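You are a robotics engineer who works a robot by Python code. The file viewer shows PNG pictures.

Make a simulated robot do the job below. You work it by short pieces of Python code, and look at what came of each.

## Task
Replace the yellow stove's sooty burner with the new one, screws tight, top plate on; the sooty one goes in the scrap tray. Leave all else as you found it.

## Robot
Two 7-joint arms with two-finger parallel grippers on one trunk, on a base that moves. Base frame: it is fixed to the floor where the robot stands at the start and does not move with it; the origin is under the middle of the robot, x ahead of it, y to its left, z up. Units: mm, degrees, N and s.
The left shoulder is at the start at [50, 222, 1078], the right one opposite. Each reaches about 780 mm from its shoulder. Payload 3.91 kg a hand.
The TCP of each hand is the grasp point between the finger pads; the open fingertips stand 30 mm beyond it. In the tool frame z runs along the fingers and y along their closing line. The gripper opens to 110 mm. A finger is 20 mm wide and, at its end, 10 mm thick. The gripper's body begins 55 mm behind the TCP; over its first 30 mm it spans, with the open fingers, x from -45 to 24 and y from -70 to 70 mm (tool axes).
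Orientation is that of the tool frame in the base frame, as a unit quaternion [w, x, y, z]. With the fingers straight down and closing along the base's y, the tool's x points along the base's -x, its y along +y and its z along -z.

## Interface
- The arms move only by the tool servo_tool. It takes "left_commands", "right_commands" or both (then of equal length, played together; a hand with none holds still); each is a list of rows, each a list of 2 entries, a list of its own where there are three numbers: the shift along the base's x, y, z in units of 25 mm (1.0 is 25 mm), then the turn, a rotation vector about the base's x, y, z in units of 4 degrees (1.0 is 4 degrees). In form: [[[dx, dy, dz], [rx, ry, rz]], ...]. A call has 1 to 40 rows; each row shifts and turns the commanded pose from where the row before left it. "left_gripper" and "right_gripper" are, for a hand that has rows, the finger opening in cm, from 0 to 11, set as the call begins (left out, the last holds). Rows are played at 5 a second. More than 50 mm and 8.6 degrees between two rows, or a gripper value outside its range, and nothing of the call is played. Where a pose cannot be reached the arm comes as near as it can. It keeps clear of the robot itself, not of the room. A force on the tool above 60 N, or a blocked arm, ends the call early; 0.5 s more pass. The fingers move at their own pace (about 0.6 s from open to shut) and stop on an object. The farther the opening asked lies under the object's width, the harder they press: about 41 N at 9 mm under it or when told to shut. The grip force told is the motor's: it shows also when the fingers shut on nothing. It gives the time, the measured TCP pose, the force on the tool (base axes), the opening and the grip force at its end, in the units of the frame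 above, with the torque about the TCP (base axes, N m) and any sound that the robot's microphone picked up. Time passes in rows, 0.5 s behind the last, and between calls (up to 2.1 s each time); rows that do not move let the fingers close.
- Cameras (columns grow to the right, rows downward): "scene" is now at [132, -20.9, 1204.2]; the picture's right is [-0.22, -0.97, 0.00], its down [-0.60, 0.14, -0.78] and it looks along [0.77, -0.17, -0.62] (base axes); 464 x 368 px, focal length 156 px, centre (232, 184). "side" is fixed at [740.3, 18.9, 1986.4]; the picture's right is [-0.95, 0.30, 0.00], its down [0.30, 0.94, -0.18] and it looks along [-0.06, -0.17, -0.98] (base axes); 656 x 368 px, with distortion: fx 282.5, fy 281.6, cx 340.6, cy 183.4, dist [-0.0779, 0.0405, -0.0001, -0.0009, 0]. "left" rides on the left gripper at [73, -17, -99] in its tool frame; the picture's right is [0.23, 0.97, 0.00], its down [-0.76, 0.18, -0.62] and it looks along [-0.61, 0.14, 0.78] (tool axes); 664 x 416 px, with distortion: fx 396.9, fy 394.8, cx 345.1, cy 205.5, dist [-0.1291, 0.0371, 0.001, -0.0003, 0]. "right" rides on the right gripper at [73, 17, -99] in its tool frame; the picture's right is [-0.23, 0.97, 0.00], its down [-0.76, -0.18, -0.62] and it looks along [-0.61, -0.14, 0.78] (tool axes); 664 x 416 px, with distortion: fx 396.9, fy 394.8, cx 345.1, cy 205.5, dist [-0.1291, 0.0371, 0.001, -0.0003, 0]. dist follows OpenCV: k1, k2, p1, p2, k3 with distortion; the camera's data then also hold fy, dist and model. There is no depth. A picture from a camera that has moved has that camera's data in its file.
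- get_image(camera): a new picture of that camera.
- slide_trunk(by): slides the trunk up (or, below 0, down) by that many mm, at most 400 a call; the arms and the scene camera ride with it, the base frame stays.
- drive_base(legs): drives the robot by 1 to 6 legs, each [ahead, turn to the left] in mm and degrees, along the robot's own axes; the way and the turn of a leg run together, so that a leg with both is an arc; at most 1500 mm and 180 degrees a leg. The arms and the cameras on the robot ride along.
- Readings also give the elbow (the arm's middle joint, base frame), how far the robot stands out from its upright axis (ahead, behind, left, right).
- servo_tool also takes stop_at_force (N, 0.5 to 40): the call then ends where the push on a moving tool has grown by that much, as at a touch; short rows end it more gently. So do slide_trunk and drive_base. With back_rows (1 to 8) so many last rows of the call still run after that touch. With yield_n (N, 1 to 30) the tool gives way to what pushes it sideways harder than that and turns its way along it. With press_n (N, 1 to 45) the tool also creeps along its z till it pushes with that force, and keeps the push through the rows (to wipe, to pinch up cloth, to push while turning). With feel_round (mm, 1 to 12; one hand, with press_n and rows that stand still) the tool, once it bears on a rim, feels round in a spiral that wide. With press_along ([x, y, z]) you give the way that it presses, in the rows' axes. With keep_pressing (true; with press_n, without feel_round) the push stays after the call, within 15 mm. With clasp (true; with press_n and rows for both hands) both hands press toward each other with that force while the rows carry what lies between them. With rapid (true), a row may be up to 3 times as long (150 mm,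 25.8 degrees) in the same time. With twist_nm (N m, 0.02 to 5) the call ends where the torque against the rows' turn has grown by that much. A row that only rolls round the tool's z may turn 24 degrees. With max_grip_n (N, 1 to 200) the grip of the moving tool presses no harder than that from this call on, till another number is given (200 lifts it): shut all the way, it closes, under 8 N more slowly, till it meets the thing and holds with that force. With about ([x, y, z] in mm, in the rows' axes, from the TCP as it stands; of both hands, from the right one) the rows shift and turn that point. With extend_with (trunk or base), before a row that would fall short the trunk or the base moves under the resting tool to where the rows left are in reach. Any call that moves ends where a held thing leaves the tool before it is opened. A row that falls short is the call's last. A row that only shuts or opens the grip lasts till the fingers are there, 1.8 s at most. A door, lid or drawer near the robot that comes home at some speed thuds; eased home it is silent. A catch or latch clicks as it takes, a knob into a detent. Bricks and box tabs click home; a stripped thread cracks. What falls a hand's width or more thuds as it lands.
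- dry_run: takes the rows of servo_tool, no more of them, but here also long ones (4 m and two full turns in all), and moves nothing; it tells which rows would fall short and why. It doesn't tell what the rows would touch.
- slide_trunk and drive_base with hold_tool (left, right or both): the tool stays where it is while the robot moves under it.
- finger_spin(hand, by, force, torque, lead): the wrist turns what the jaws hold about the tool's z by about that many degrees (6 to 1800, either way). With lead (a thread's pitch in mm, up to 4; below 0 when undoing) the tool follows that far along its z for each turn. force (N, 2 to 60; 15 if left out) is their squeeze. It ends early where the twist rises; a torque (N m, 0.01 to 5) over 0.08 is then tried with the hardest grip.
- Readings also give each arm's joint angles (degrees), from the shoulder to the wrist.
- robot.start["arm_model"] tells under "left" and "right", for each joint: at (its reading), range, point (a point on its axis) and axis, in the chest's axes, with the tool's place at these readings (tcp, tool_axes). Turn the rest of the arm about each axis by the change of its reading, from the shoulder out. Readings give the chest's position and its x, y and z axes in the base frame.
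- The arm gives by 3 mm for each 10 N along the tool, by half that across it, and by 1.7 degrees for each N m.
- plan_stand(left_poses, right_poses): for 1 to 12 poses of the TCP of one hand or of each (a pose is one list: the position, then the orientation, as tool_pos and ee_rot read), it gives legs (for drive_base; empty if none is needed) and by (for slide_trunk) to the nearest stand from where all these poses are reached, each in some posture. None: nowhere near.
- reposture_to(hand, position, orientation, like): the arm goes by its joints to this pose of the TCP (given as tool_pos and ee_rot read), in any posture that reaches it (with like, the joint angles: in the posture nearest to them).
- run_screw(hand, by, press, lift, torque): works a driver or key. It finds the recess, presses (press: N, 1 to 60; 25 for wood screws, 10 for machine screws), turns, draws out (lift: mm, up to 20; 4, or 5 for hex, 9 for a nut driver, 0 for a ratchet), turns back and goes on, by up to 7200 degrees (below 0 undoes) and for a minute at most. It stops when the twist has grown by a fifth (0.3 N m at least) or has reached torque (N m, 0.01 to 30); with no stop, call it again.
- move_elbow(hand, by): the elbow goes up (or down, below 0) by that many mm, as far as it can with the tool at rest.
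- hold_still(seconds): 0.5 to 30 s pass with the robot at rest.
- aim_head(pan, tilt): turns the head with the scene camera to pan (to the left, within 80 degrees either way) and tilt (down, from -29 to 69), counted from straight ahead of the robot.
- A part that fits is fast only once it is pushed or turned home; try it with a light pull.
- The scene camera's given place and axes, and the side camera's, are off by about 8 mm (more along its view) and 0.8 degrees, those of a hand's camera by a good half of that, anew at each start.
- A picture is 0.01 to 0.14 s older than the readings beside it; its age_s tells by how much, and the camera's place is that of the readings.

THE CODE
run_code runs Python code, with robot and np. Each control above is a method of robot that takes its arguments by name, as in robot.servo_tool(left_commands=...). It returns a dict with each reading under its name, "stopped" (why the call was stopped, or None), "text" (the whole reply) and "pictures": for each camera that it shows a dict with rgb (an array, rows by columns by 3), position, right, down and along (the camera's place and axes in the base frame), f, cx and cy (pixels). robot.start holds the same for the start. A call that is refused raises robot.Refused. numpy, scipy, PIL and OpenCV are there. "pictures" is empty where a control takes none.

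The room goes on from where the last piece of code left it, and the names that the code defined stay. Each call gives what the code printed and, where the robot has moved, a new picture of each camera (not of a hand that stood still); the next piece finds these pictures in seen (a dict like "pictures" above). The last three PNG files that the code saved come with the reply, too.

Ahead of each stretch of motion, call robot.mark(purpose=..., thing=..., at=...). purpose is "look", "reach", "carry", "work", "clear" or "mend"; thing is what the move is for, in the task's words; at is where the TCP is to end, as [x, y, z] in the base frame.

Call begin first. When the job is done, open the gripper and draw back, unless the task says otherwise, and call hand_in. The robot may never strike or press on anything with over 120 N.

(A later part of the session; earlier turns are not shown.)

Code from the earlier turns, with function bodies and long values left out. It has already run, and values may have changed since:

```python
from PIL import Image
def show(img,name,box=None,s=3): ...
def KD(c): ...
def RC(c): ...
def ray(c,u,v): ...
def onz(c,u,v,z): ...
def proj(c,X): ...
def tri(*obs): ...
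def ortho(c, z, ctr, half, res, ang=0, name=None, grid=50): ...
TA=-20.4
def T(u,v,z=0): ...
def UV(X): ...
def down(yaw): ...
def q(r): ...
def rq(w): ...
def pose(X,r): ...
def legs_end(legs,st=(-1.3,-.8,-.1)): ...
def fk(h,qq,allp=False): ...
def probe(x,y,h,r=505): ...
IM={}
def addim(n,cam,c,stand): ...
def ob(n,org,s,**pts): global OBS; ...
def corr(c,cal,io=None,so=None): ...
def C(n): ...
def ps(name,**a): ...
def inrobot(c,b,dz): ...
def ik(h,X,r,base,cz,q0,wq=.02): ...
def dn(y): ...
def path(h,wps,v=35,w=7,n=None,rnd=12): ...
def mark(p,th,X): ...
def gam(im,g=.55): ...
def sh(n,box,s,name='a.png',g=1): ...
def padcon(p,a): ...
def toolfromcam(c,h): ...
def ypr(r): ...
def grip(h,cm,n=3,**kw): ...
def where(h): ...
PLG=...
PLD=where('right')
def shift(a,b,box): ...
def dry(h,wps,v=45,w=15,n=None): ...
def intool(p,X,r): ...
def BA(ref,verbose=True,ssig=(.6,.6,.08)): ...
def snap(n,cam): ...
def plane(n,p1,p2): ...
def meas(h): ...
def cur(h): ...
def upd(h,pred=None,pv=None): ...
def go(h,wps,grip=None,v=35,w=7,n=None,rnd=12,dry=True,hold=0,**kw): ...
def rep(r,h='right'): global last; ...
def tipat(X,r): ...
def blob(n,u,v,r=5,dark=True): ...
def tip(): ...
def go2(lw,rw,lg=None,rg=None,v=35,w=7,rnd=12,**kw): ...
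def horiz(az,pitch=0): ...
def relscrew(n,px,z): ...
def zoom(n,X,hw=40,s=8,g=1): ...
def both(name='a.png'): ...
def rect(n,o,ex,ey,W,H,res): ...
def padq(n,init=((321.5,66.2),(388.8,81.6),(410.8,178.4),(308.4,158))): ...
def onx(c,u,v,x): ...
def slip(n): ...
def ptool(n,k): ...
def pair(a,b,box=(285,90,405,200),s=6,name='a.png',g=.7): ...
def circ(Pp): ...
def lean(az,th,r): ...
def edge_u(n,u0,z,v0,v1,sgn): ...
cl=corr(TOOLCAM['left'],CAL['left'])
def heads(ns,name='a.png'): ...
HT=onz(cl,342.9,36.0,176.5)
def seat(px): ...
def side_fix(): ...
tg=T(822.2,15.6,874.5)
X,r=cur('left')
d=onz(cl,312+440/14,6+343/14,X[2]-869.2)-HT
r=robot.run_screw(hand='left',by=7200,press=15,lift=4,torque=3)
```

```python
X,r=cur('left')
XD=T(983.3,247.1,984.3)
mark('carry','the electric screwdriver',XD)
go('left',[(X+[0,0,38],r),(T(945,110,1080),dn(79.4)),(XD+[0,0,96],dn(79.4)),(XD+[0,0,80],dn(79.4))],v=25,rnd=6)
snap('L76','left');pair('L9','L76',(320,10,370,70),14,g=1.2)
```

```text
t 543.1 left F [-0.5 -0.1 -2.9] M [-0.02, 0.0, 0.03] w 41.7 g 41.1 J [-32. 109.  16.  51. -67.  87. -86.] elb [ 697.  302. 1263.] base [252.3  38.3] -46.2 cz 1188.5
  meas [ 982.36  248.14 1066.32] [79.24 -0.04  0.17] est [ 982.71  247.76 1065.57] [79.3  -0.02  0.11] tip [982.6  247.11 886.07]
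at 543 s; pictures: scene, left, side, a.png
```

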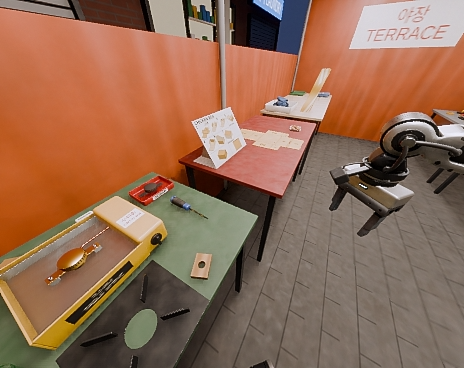

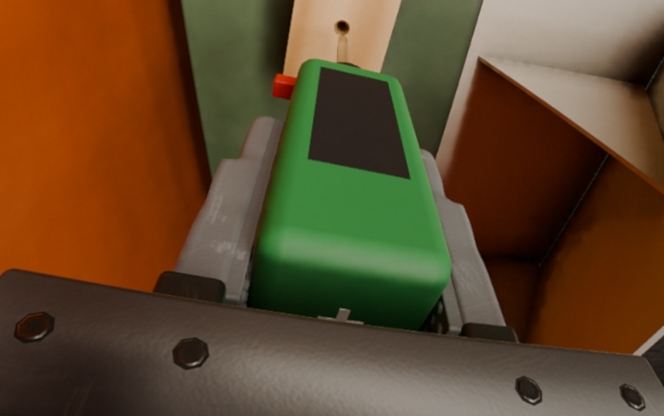

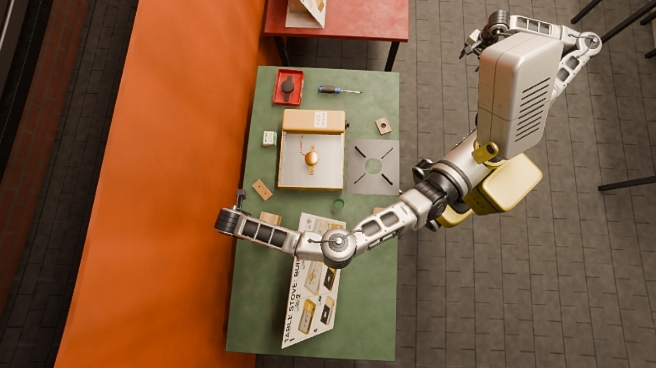

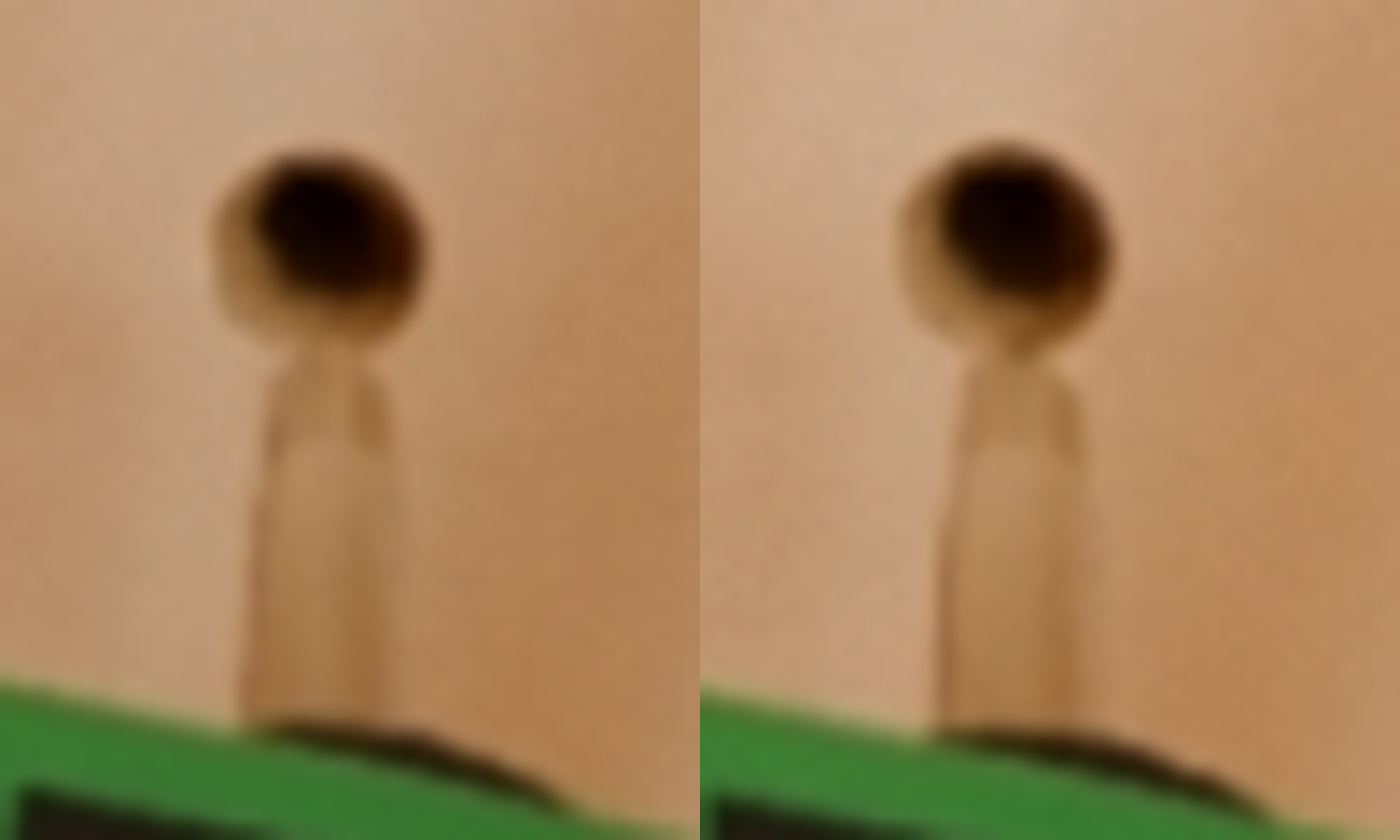

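```python
X,r=cur('left');h=onz(cl,341.8,27.6,X[2]-866.5);d=h-HT;print(h,HT)
X1=X+r.apply([d[0],d[1],0])+[0,0,-8];X2=X1.copy();X2[2]=978
go('left',[(X1,r),(X2,r)],v=5,rnd=0,stop_at_force=4)
```

```text
[  1.6  -0.8 199.1] [  2.1   0.  176.5]
t 547.4 left F [ 0.2 -0.6 -1.7] M [-0.01, -0.04, 0.03] w 41.7 g 41.0 J [-45. 106.  19.  53. -64.  76. -86.] elb [ 703.  300. 1235.] base [252.3  38.3] -46.2 cz 1188.1
  > stopped in row 19 (left hand): the force on the tool changed by as much as was asked; the commanded pose now lies on the row's line, as far along as the tool got
  meas [982.76 246.78 984.81] [79.15 -0.15  0.18] est [982.76 246.78 984.81] [79.15 -0.15  0.18] tip [983.02 246.37 805.31]
at 547 s; pictures: scene, left, side
```

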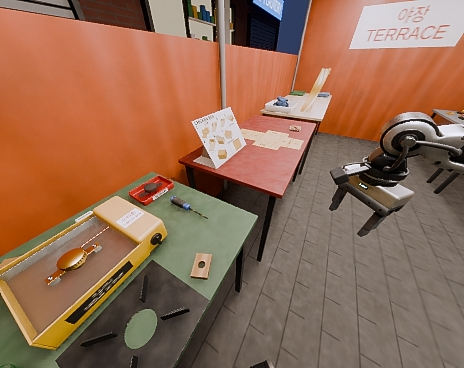

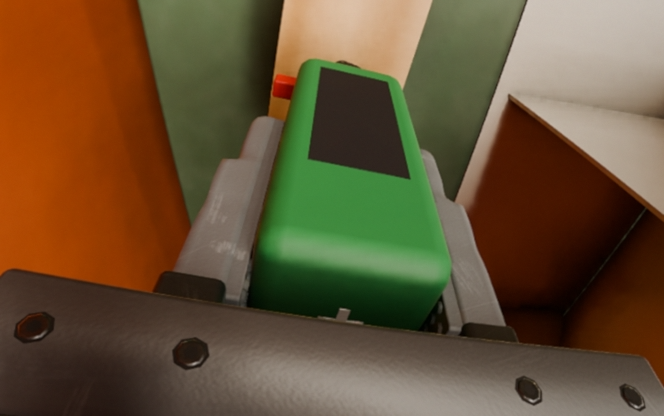

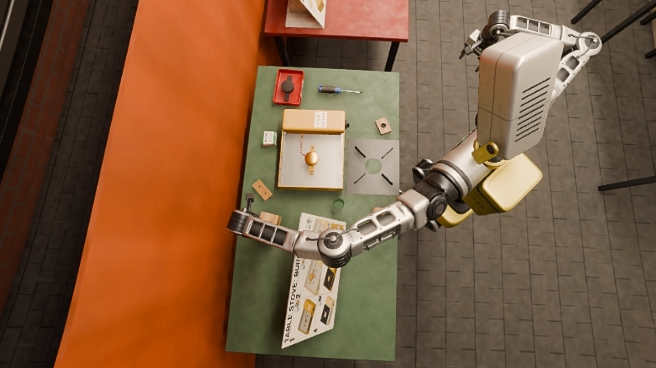

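```python
X,r=cur('left')
mark('clear','the electric screwdriver',X+[0,0,92])
grip('left',6.2,1)
go('left',[(X+[0,0,92],r)],v=25)
snap('L77','left');pair('L6','L77',(260,0,440,200),4,g=1)
for p,y,p2 in(((605,9.4),46,(777,7)),((605,-79),-44,(866,9))):
    w=[(T(930,90,1075),dn(70)),(T(*p,930),dn(y)),(T(*p,835),dn(y))]
    print(p,dry('left',w,v=40,w=10),dry('left',w+[(T(*p,960),dn(y)),(T(*p2,960),dn(y+90)),(T(*p2,900),dn(y+90))]))
```

```text
t 548.0 left F [-0.7 -0.6  0. ] M [0.0, 0.0, -0.01] w 61.9 g 0.2 J [-45. 106.  19.  53. -64.  76. -86.] elb [ 703.  300. 1235.] base [252.3  38.3] -46.2 cz 1188.2
t 549.7 left F [-0.6 -0.  -0.5] M [-0.03, 0.01, -0.01] w 61.9 g 0.1 J [-32. 110.  17.  50. -67.  88. -86.] elb [ 698.  300. 1266.] base [252.3  38.3] -46.2 cz 1188.2
  meas [ 983.64  245.46 1077.6 ] [79.15 -0.13  0.08] est [ 983.31  245.95 1077.3 ] [79.15 -0.14  0.12] tip [983.55 245.34 897.8 ]
(605, 9.4) (18, 'every row is in reach') (26, 'every row is in reach')
(605, -79) (20, 'left hand would fall short: row 18, 19, 20 (row 18: joint 1, 2 at its end (1 is at the shoulder); short by 7.0 mm and 0.0 degrees; another posture of the arm reaches the last pose; with extend_with the robot looks for a place from which the rows are in reach)') (27, 'left hand would fall short: row 15, 16 (row 15: joint 1, 2 at its end (1 is at the shoulder); short by 15.0 mm and 0.0 degrees; another posture of the arm reaches the last pose; with extend_with the robot looks for a place from which the rows are in reach)')
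at 550 s; pictures: scene, left, side, a.png
```

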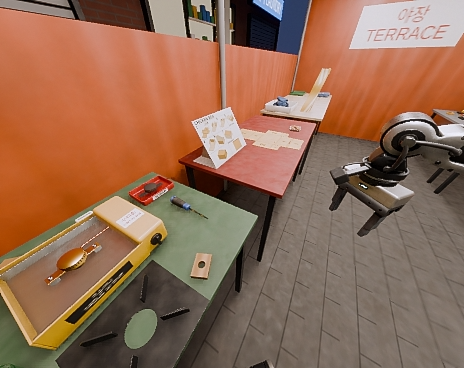

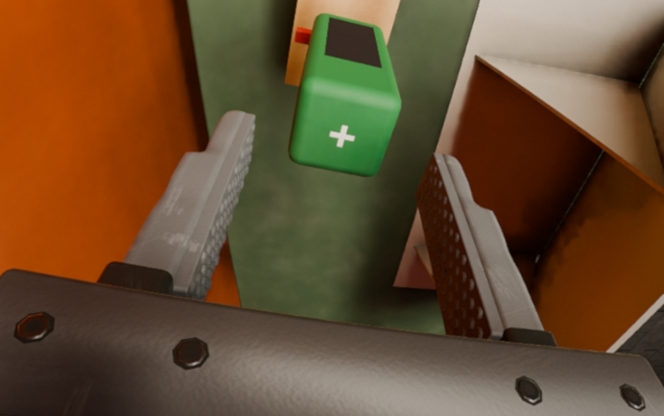

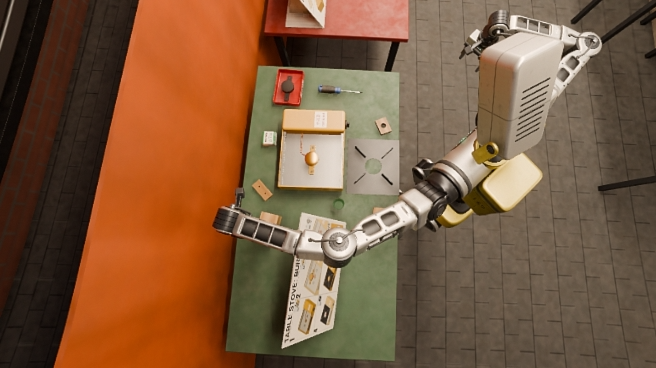

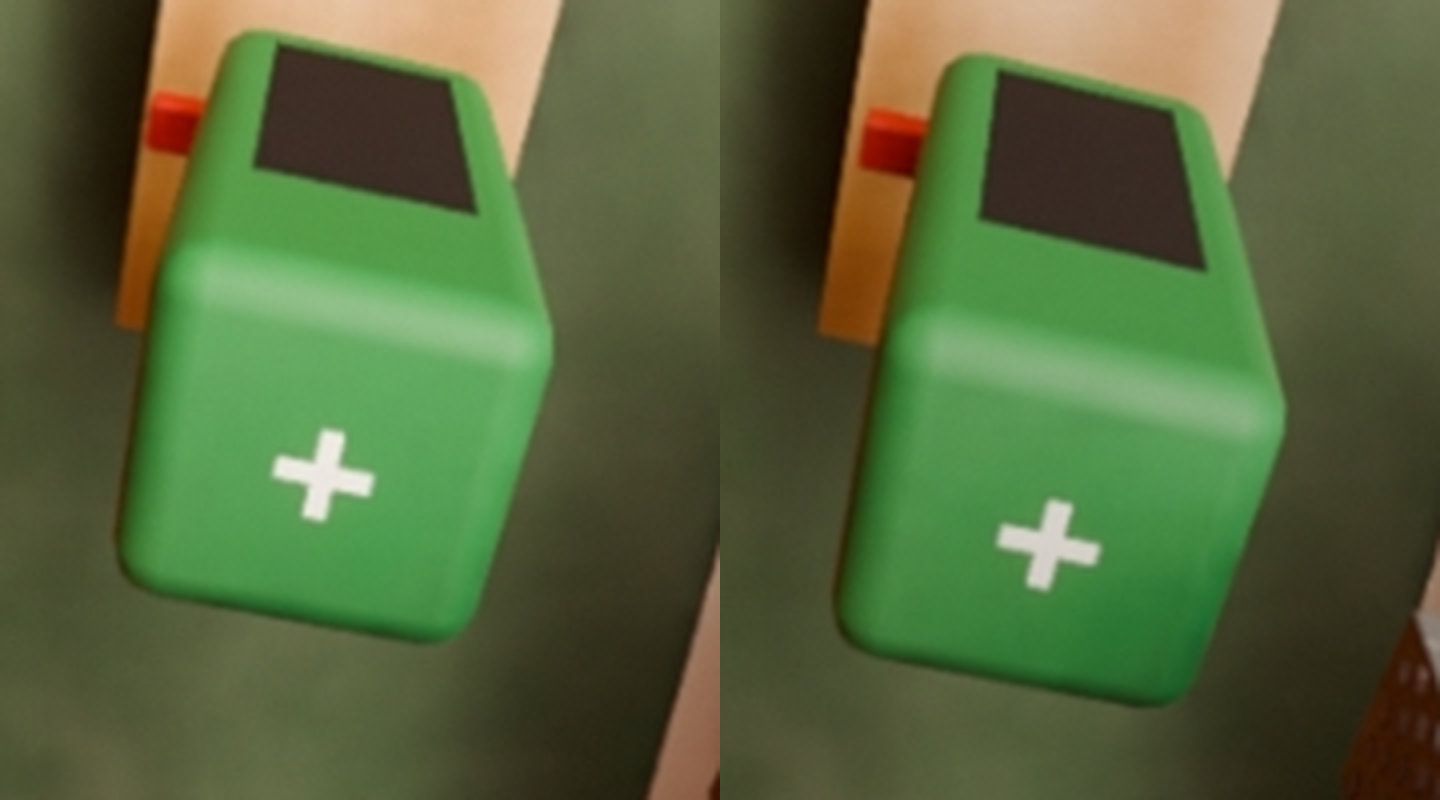

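```python
print(PLG, PLD)
print(cur('left'))
snap('S80','scene'); snap('D80','side')
sh('S80',None,2,'a.png') if False else None
```

```text
(array([ 730.7, -264.3,  902.2]), Rotation.from_matrix(array([[-0.4,  0.9,  0. ],
                            [ 0.9,  0.4, -0. ],
                            [-0. ,  0. , -1. ]]))) (array([ 570.3, -202.1,  834.5]), Rotation.from_matrix(array([[ 0.9,  0.4, -0. ],
                            [ 0.4, -0.9, -0. ],
                            [-0. , -0. , -1. ]])))
(array([1007.4, -112.2, 1077.3]), Rotation.from_matrix(array([[-0.5, -0.9,  0. ],
                            [-0.9,  0.5,  0. ],
                            [-0. , -0. , -1. ]])))
at 550 s; pictures: none, as the robot has not moved
```

```python
ortho(C('D80'),803,T(680,-30,0),(300,300),0.7,TA,'a.png',50)
sh('S80',(0,0,464,368),2,'b.png')
a=np.concatenate([IM['R4']['c']['rgb'],IM['R7']['c']['rgb']],0);Image.fromarray(a).resize((996,1248),Image.LANCZOS).save('c.png')
print([ (k,IM[k]['cam'], np.round(UV(IM[k]['tp']))) for k in IM if k.startswith('R') and 'tp' in IM[k]][:12])
```

```text
[('R8', 'right', array([ 598., -215., 1011.])), ('R21', 'right', array([ 580., -231.,  964.])), ('R22', 'right', array([ 580., -231.,  964.])), ('R23', 'right', array([ 580., -231.,  964.])), ('R24', 'right', array([ 580., -231.,  964.])), ('R25', 'right', array([ 580., -231.,  964.])), ('R26', 'right', array([ 577., -231.,  965.])), ('R27', 'right', array([ 580., -231.,  964.])), ('R28', 'right', array([ 580., -231.,  964.])), ('R29', 'right', array([ 580., -231.,  964.])), ('R30', 'right', array([ 580., -231.,  964.])), ('R31', 'right', array([ 580., -231.,  964.]))]
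at 550 s; pictures: a.png, b.png, c.png
```

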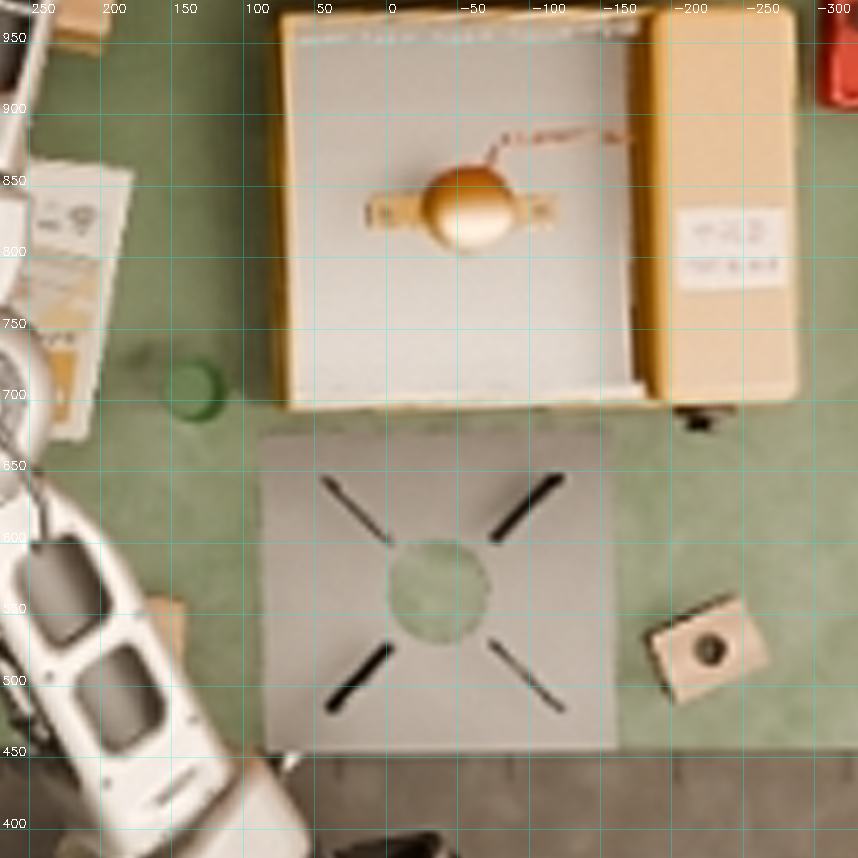

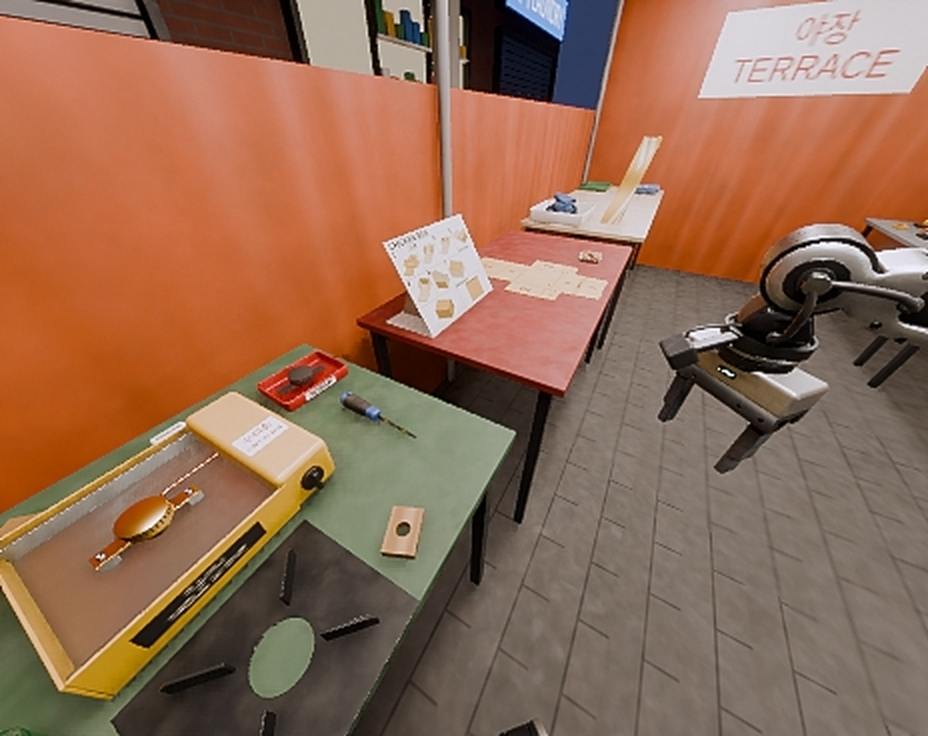

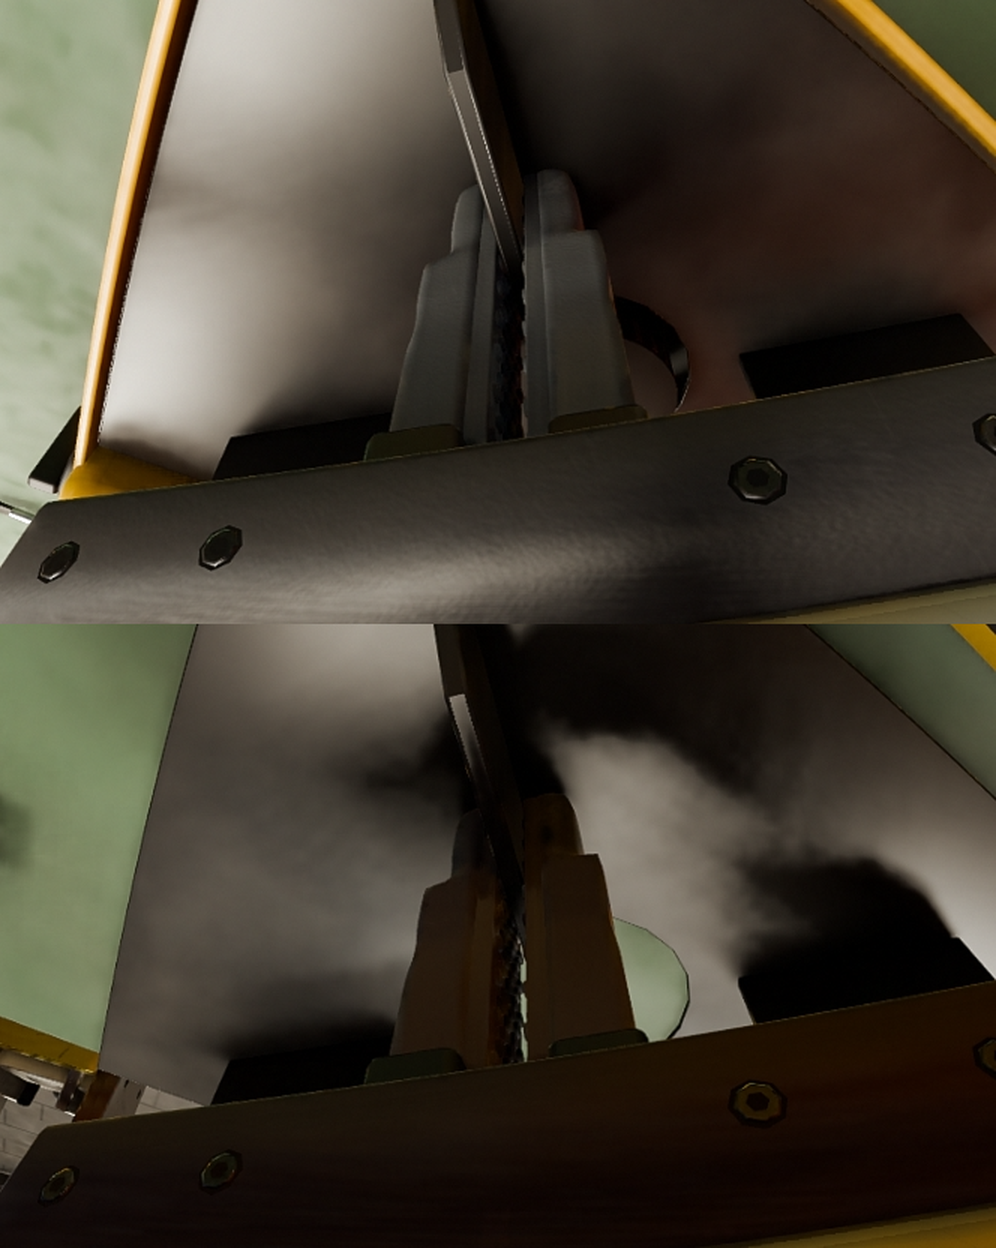

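```python
wps=[(T(930,90,1075),dn(70)),(T(640,15,960),dn(48)),(T(605,9.4,915),dn(45.75)),(T(605,9.4,878),dn(45.75))]
print(dry('left',wps))
```

```text
(15, 'every row is in reach')
at 550 s; pictures: scene, side
```

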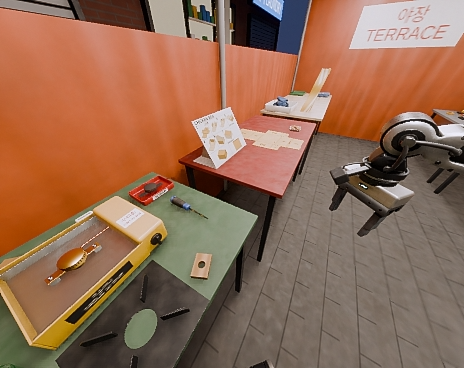

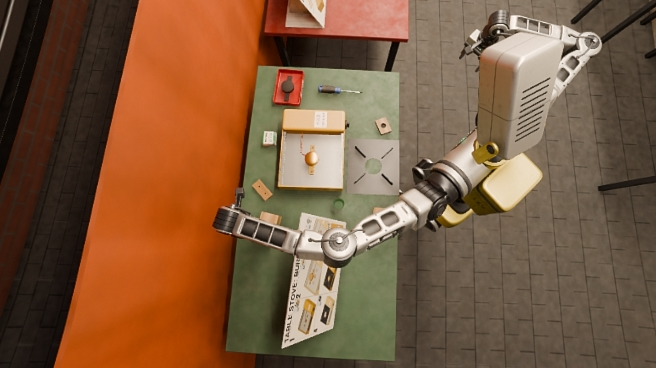

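```python
print({k:v for k,v in last.items() if 'elbow' in k}, UV(np.array(last['left_elbow'])) if 'left_elbow' in last else None)
mark('reach','top plate',T(605,9.4,835))
r=go('left',wps,grip=4,v=38,rnd=25)
print({k:UV(np.array(v)) for k,v in r.items() if 'elbow' in k})
snap('L78','left');sh('L78',(0,0,664,416),2,'a.png',0.7)
```

```text
{'left_elbow': [759.2, 37.8, 1266.4], 'right_elbow': [-197.5, -321.2, 1186.0]} [ 698.4  300.1 1266.4]
t 553.7 left F [-0.  -0.2 -0.5] M [0.01, 0.0, 0.01] w 39.5 g 0.0 J [ -62.  131.   25.  138. -112.   48.   -0.] elb [ 735.  176. 1262.] base [252.3  38.3] -46.1 cz 1187.8
  meas [604.1   10.88 876.23] [45.89  0.02  0.02] est [604.49  10.24 876.99] [45.83  0.01  0.01] tip [603.76   9.55 697.49]
{'left_elbow': array([ 734.7,  176.5, 1261.6]), 'right_elbow': array([ -70.5, -368.9, 1186.3])}
at 554 s; pictures: scene, left, side, a.png
```

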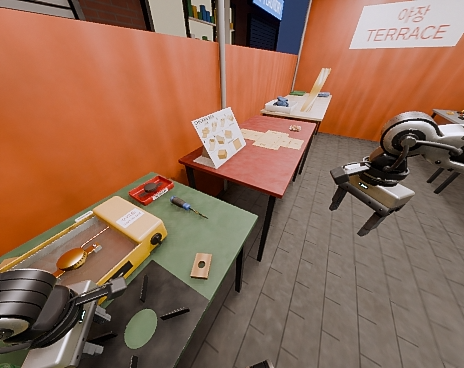

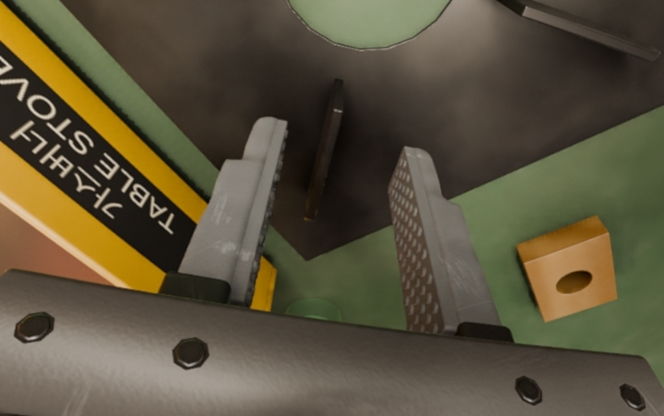

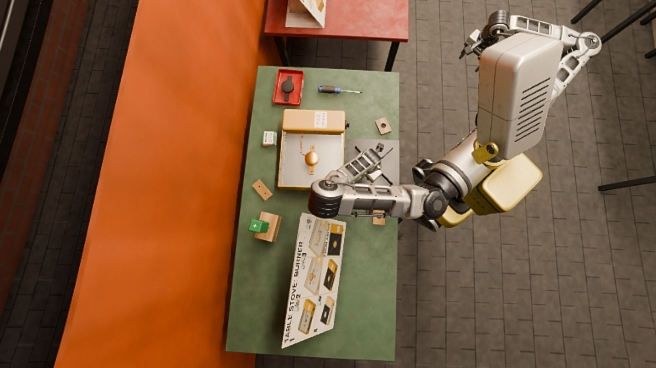

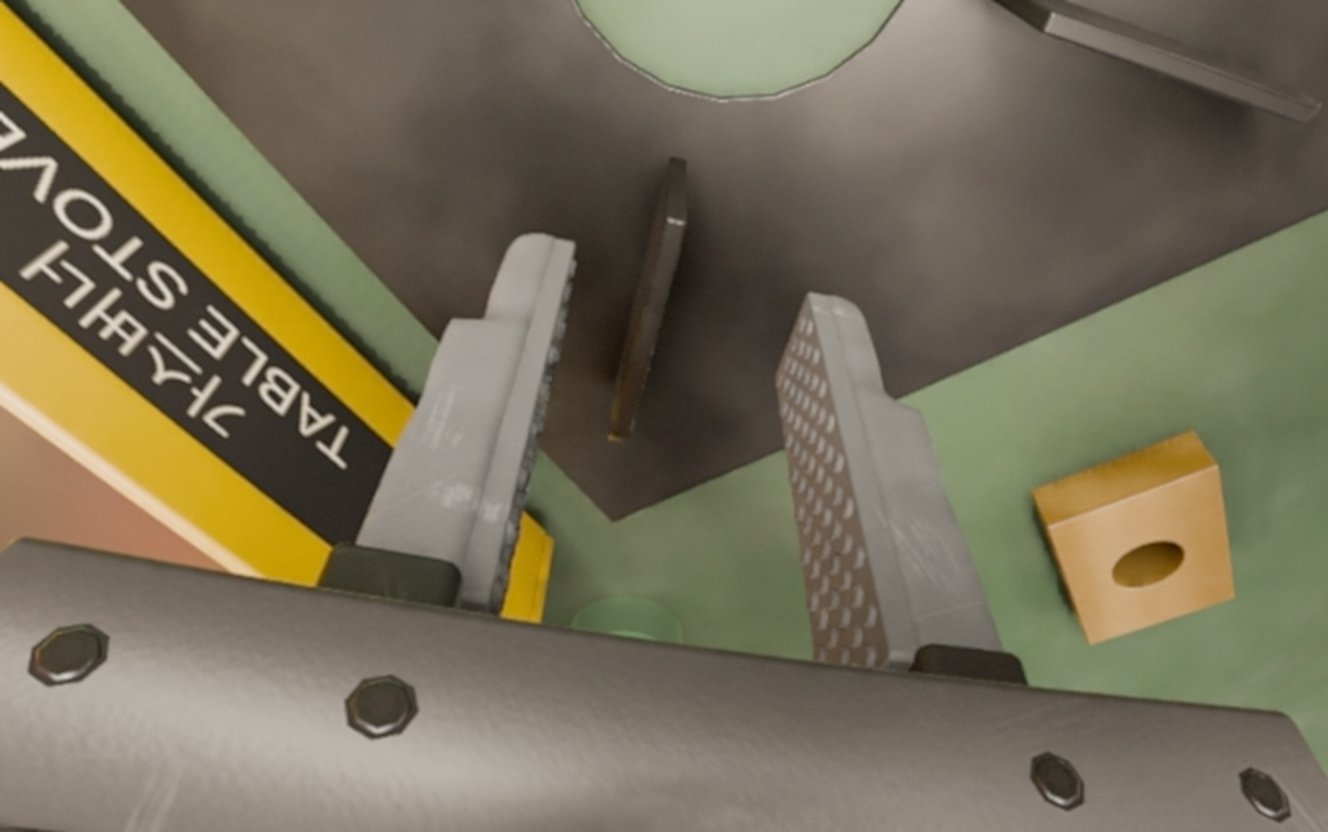

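```python
c=C('L78')
np.set_printoptions(precision=1,suppress=True)
def pz(c,u,v,z,s=2): return UV(onz(c,(u+.5)/s-.5,(v+.5)/s-.5,z))
print('fin inner base',pz(c,678,158,802),'inner top',pz(c,677,221,831),'outer top',pz(c,618,438,831))
print('corner',pz(c,613,521,802))
a,b=pz(c,120,0,802),pz(c,430,328,802);print(a,b,np.degrees(np.arctan2(*(b-a)[1::-1])))
a,b=pz(c,1327,210,802),pz(c,905,398,802);print(a,b,np.degrees(np.arctan2(*(b-a)[1::-1])))
i1=ortho(c,831,T(620,25,0),(60,60),0.15,TA,None,10);i2=ortho(c,802,T(600,10,0),(120,120),0.3,TA,None,20)
Image.fromarray(gam(np.concatenate([i1,i2],1),.7)).save('a.png')
```

```text
fin inner base [598.6  -0.  802. ] inner top [599.    1.1 831. ] outer top [638.5  40.3 831. ]
corner [674.4  87.3 802. ]
[676.4 -88.7 802. ] [674.7   5.6 802. ] 91.06285387939755
[469.5  85.8 802. ] [580.5  87.3 802. ] 0.8006382070504465
at 554 s; pictures: a.png
```

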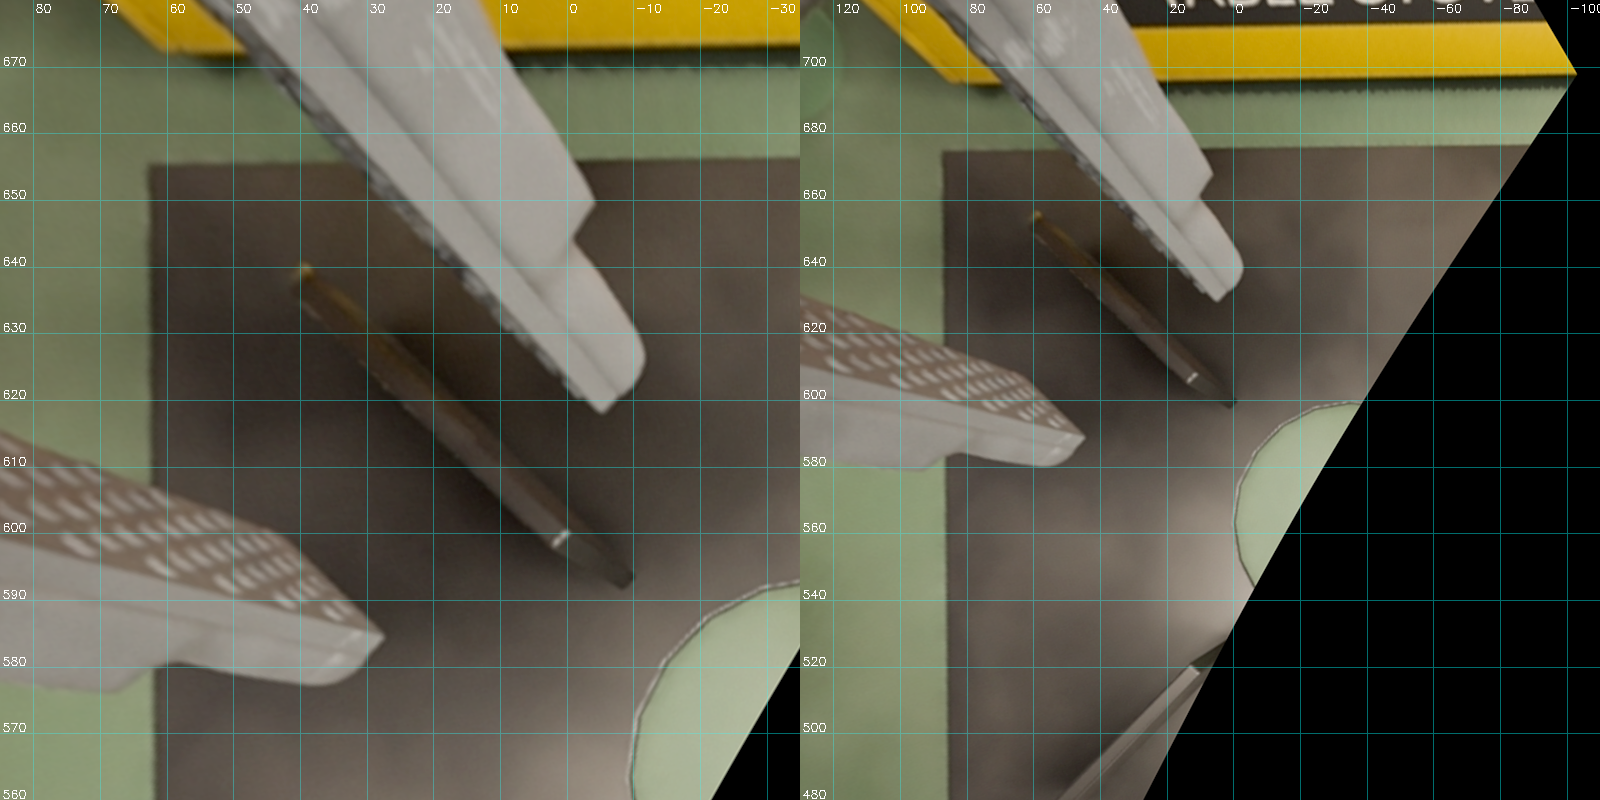

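```python
mark('reach','top plate',T(607.2,9.3,835))
r=go('left',[(T(607.2,9.3,862),dn(45.6)),(T(607.2,9.3,834.8),dn(45.6))],grip=2.5,v=10,stop_at_force=4)
print(r['stopped'])
snap('L79','left');sh('L79',(0,0,664,416),2,'a.png',0.7)
```

```text
t 556.0 left F [-0.3 -0.4 -0.7] M [0.0, 0.02, 0.0] w 24.7 g 0.1 J [ -66.  143.   17.  133. -122.   36.   12.] elb [ 732.  113. 1265.] base [252.3  38.3] -46.1 cz 1188.1
  meas [608.37   8.99 835.53] [45.44 -0.04 -0.1 ] est [607.66   9.18 835.09] [45.54 -0.02 -0.04] tip [607.01   8.33 655.59]
None
at 556 s; pictures: scene, left, side, a.png
```

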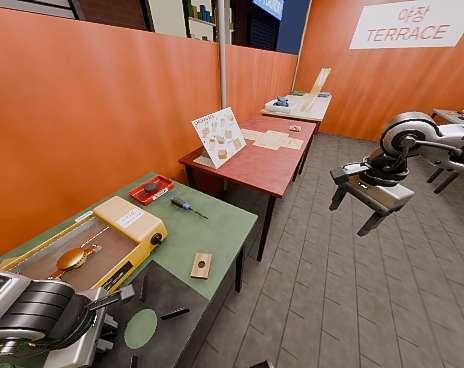

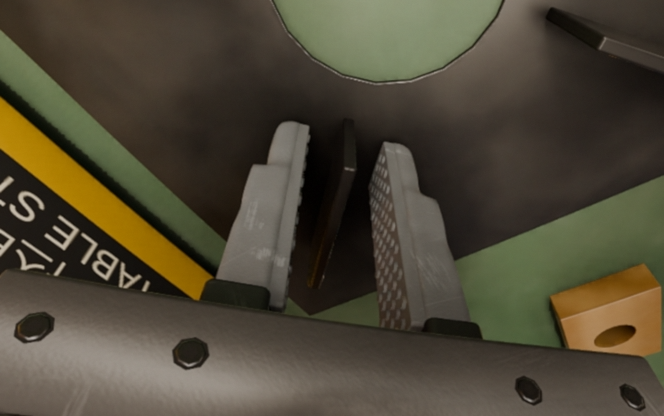

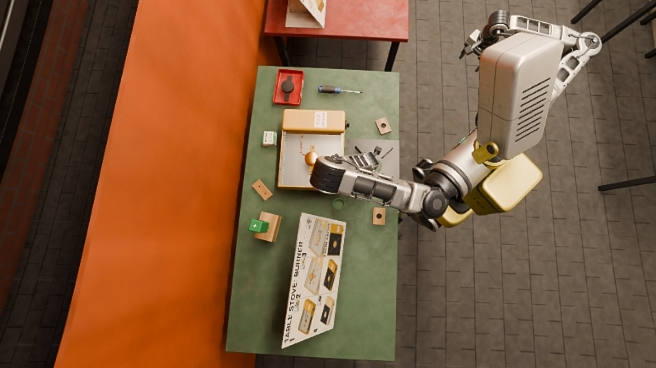

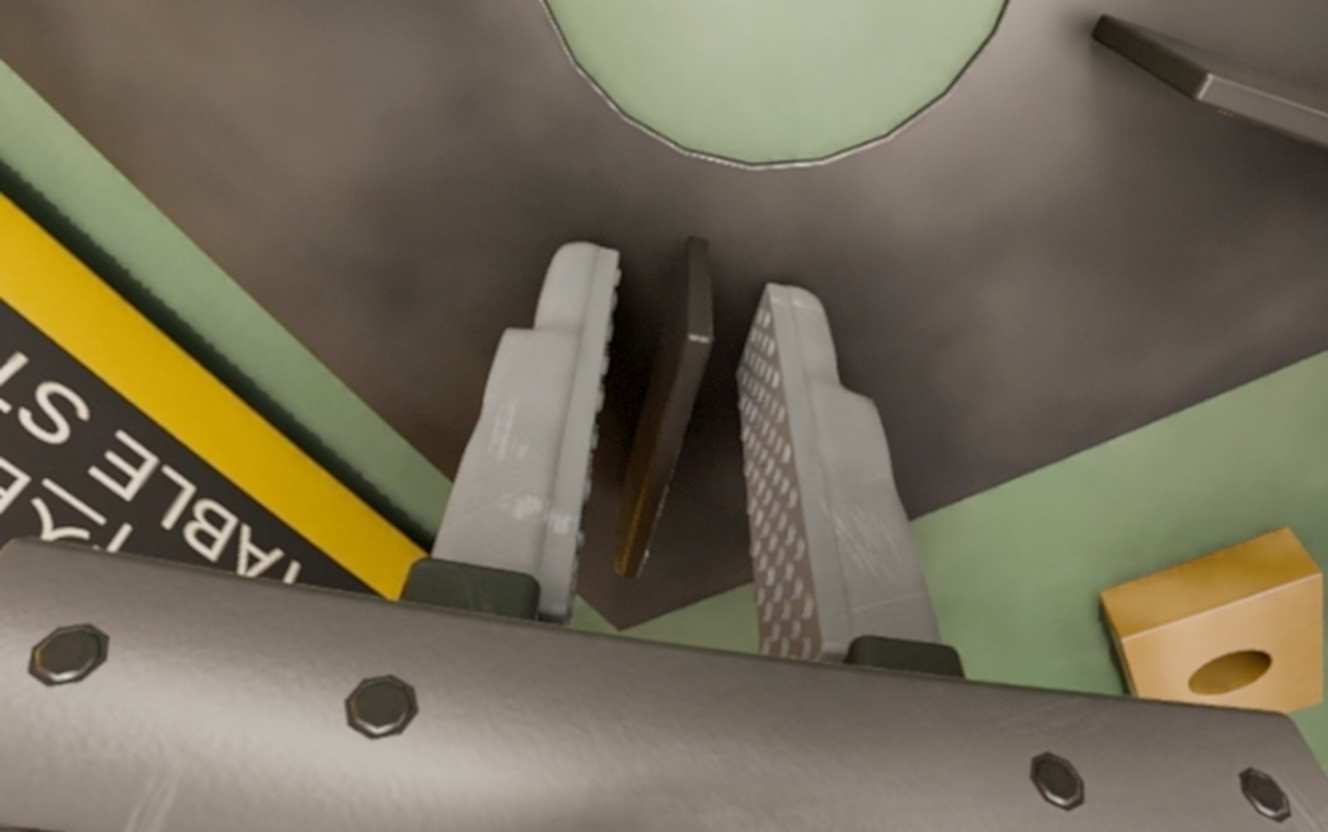

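```python
r=grip('left',0,2,max_grip_n=200)
snap('L80','left');sh('L80',(0,0,664,416),2,'a.png',0.7)
snap('D81','side');snap('S81','scene')
sh('D81',(300,110,500,250),6,'b.png')
wps=[(T(609,9.3,880),dn(45.6)),(T(612,9.3,945),dn(45.6)),(T(670,5,962),dn(60)),(T(770,5,962),dn(135.7)),(T(777,7,935),dn(135.7))]
print(dry('left',wps,v=25,w=6))
print(r['text'])
```

```text
t 556.7 left F [-0.3 -1.1  0.6] M [0.0, 0.03, 0.03] w 3.8 g 40.9 J [ -66.  143.   17.  133. -122.   36.   12.] elb [ 730.  114. 1266.] base [252.3  38.3] -46.2 cz 1188.1
(23, 'every row is in reach')
time_s: 556.7
left_tool_pos: [573.7, -203.7, 836.1]
left_ee_rot: [0.0, -0.218, 0.976, 0.0]
left_ft_force: [-0.7, -0.9, 0.6]
left_mean force: [0.06, -0.19, 0.6]
left_torque: [0.0, 0.03, 0.03]
left_gripper_width: 3.8
left_grip_force: 40.9
left_joint angles: [-66.5, 143.2, 17.0, 132.7, -122.2, 35.9, 11.7]
left_elbow: [723.8, -147.8, 1266.1]
right_tool_pos: [44.4, -477.5, 1021.7]
right_ee_rot: [-0.002, 0.97, 0.243, 0.0]
right_ft_force: [0.4, -0.3, 0.5]
right_mean force: [-0.37, 0.15, -0.33]
right_torque: [-0.01, -0.02, -0.01]
right_gripper_width: 72.0
right_grip_force: 0.0
right_joint angles: [68.5, 88.9, -62.9, 126.7, -86.8, 94.9, -57.1]
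right_elbow: [-198.2, -320.0, 1185.3]
left joints allow a turn about the tool's z of: [180.0, -160.0]
trunk travel left (down, up): [-429.0, 53.0]
robot x, y, heading: [249.8, -52.0, -66.6]
stands out: [372.0, 293.0, 466.0, 582.0]
chest position: [251.4, -47.3, 1188.1]
chest axes: [[0.3947, -0.9188, 0.0], [0.9188, 0.3947, 0.0], [0.0, 0.0, 1.0]]
head pan, tilt: [-12.8, 38.3]
stops so far: 1
at 557 s; pictures: scene, left, side, a.png, b.png
```

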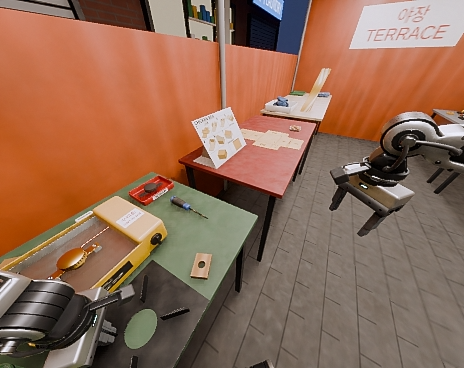

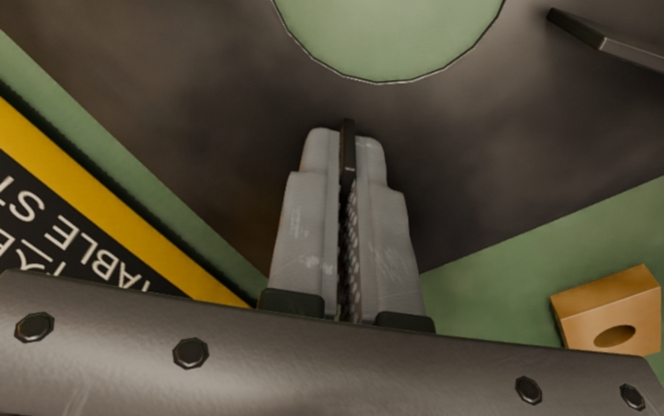

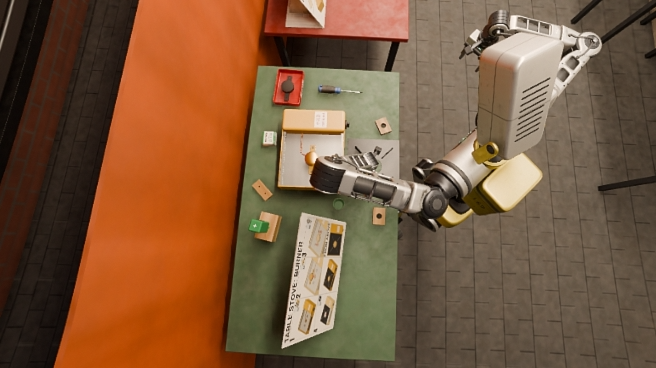

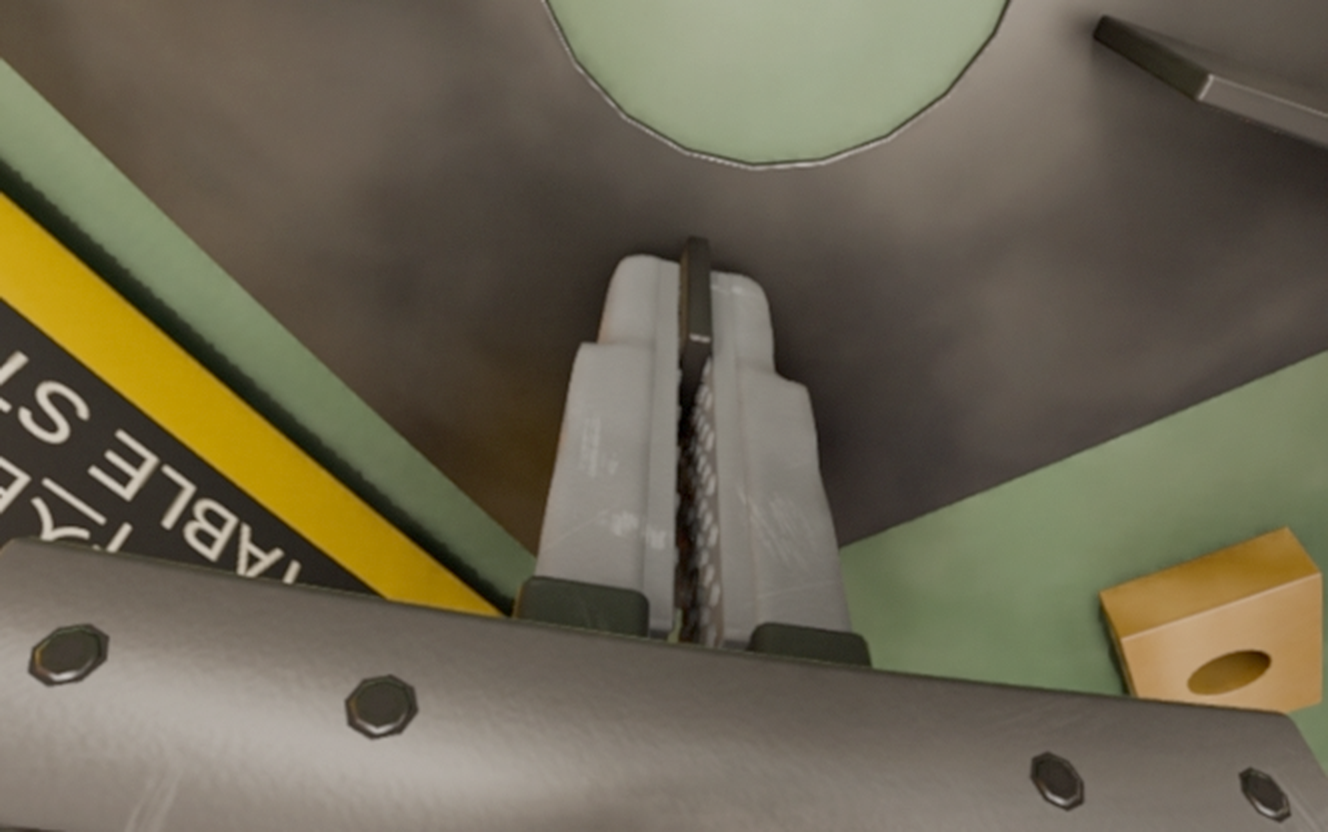

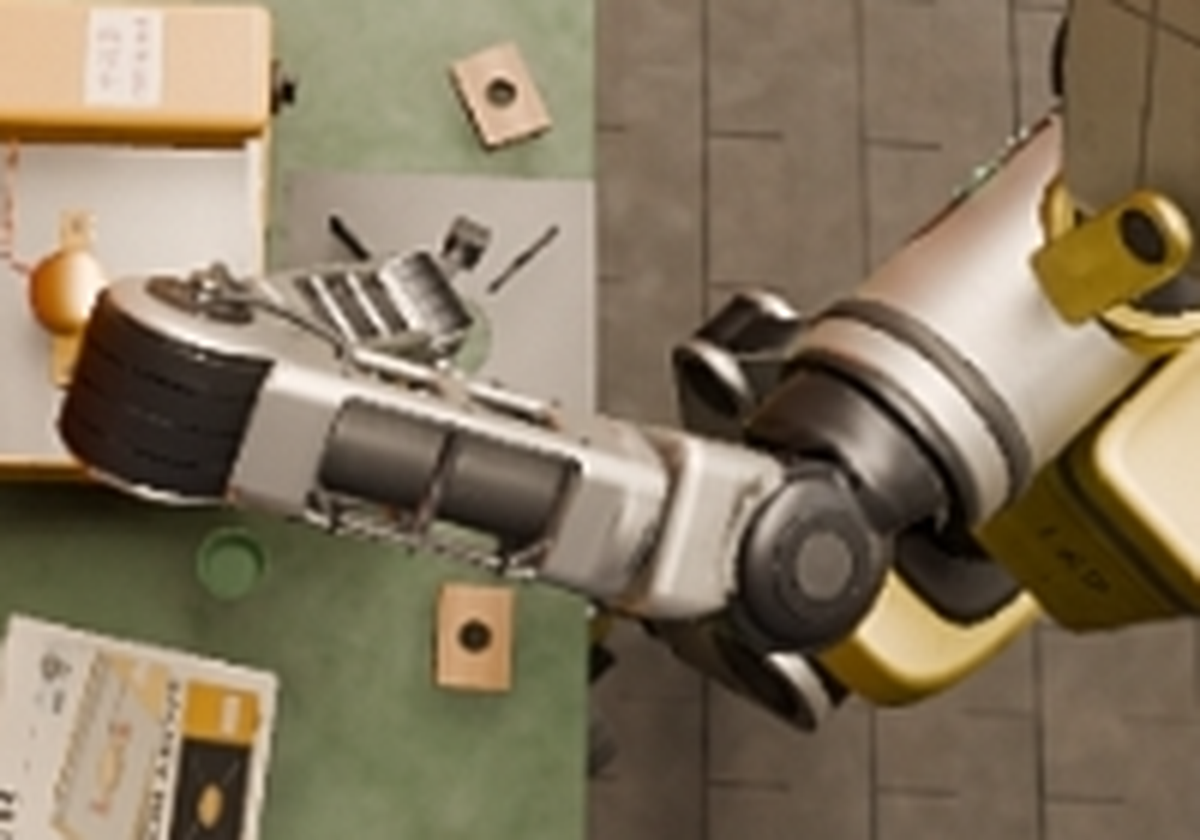

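```python
mark('carry','top plate',T(777,7,902.5))
wps=[(T(608.5,9.3,880),dn(45.6)),(T(610,9.3,945),dn(45.6)),(T(670,5,964),dn(60)),(T(772,7,958),dn(135.7)),(T(777.3,8,935),dn(135.7))]
r=go('left',wps,v=20,w=5.5,rnd=10,hold=2)
snap('L81','left');sh('L81',(0,0,664,416),2,'a.png',0.7)
snap('D82','side');snap('S82','scene')
sh('D82',(250,90,400,220),7,'b.png')
sh('S82',(0,170,200,368),5,'c.png')
```

```text
t 562.4 left F [-0.2  0.2 -4.1] M [0.25, 0.1, 0.0] w 3.8 g 41.1 J [-42. 127.  12. 111. -72.  49.  34.] elb [ 714.  224. 1308.] base [252.3  38.3] -46.1 cz 1187.5
  meas [777.69   9.29 935.37] [135.7   -0.04  -0.09] est [777.5    8.67 935.19] [135.7   -0.02  -0.05] tip [778.28   7.82 755.69]
at 562 s; pictures: scene, left, side, a.png, b.png, c.png
```

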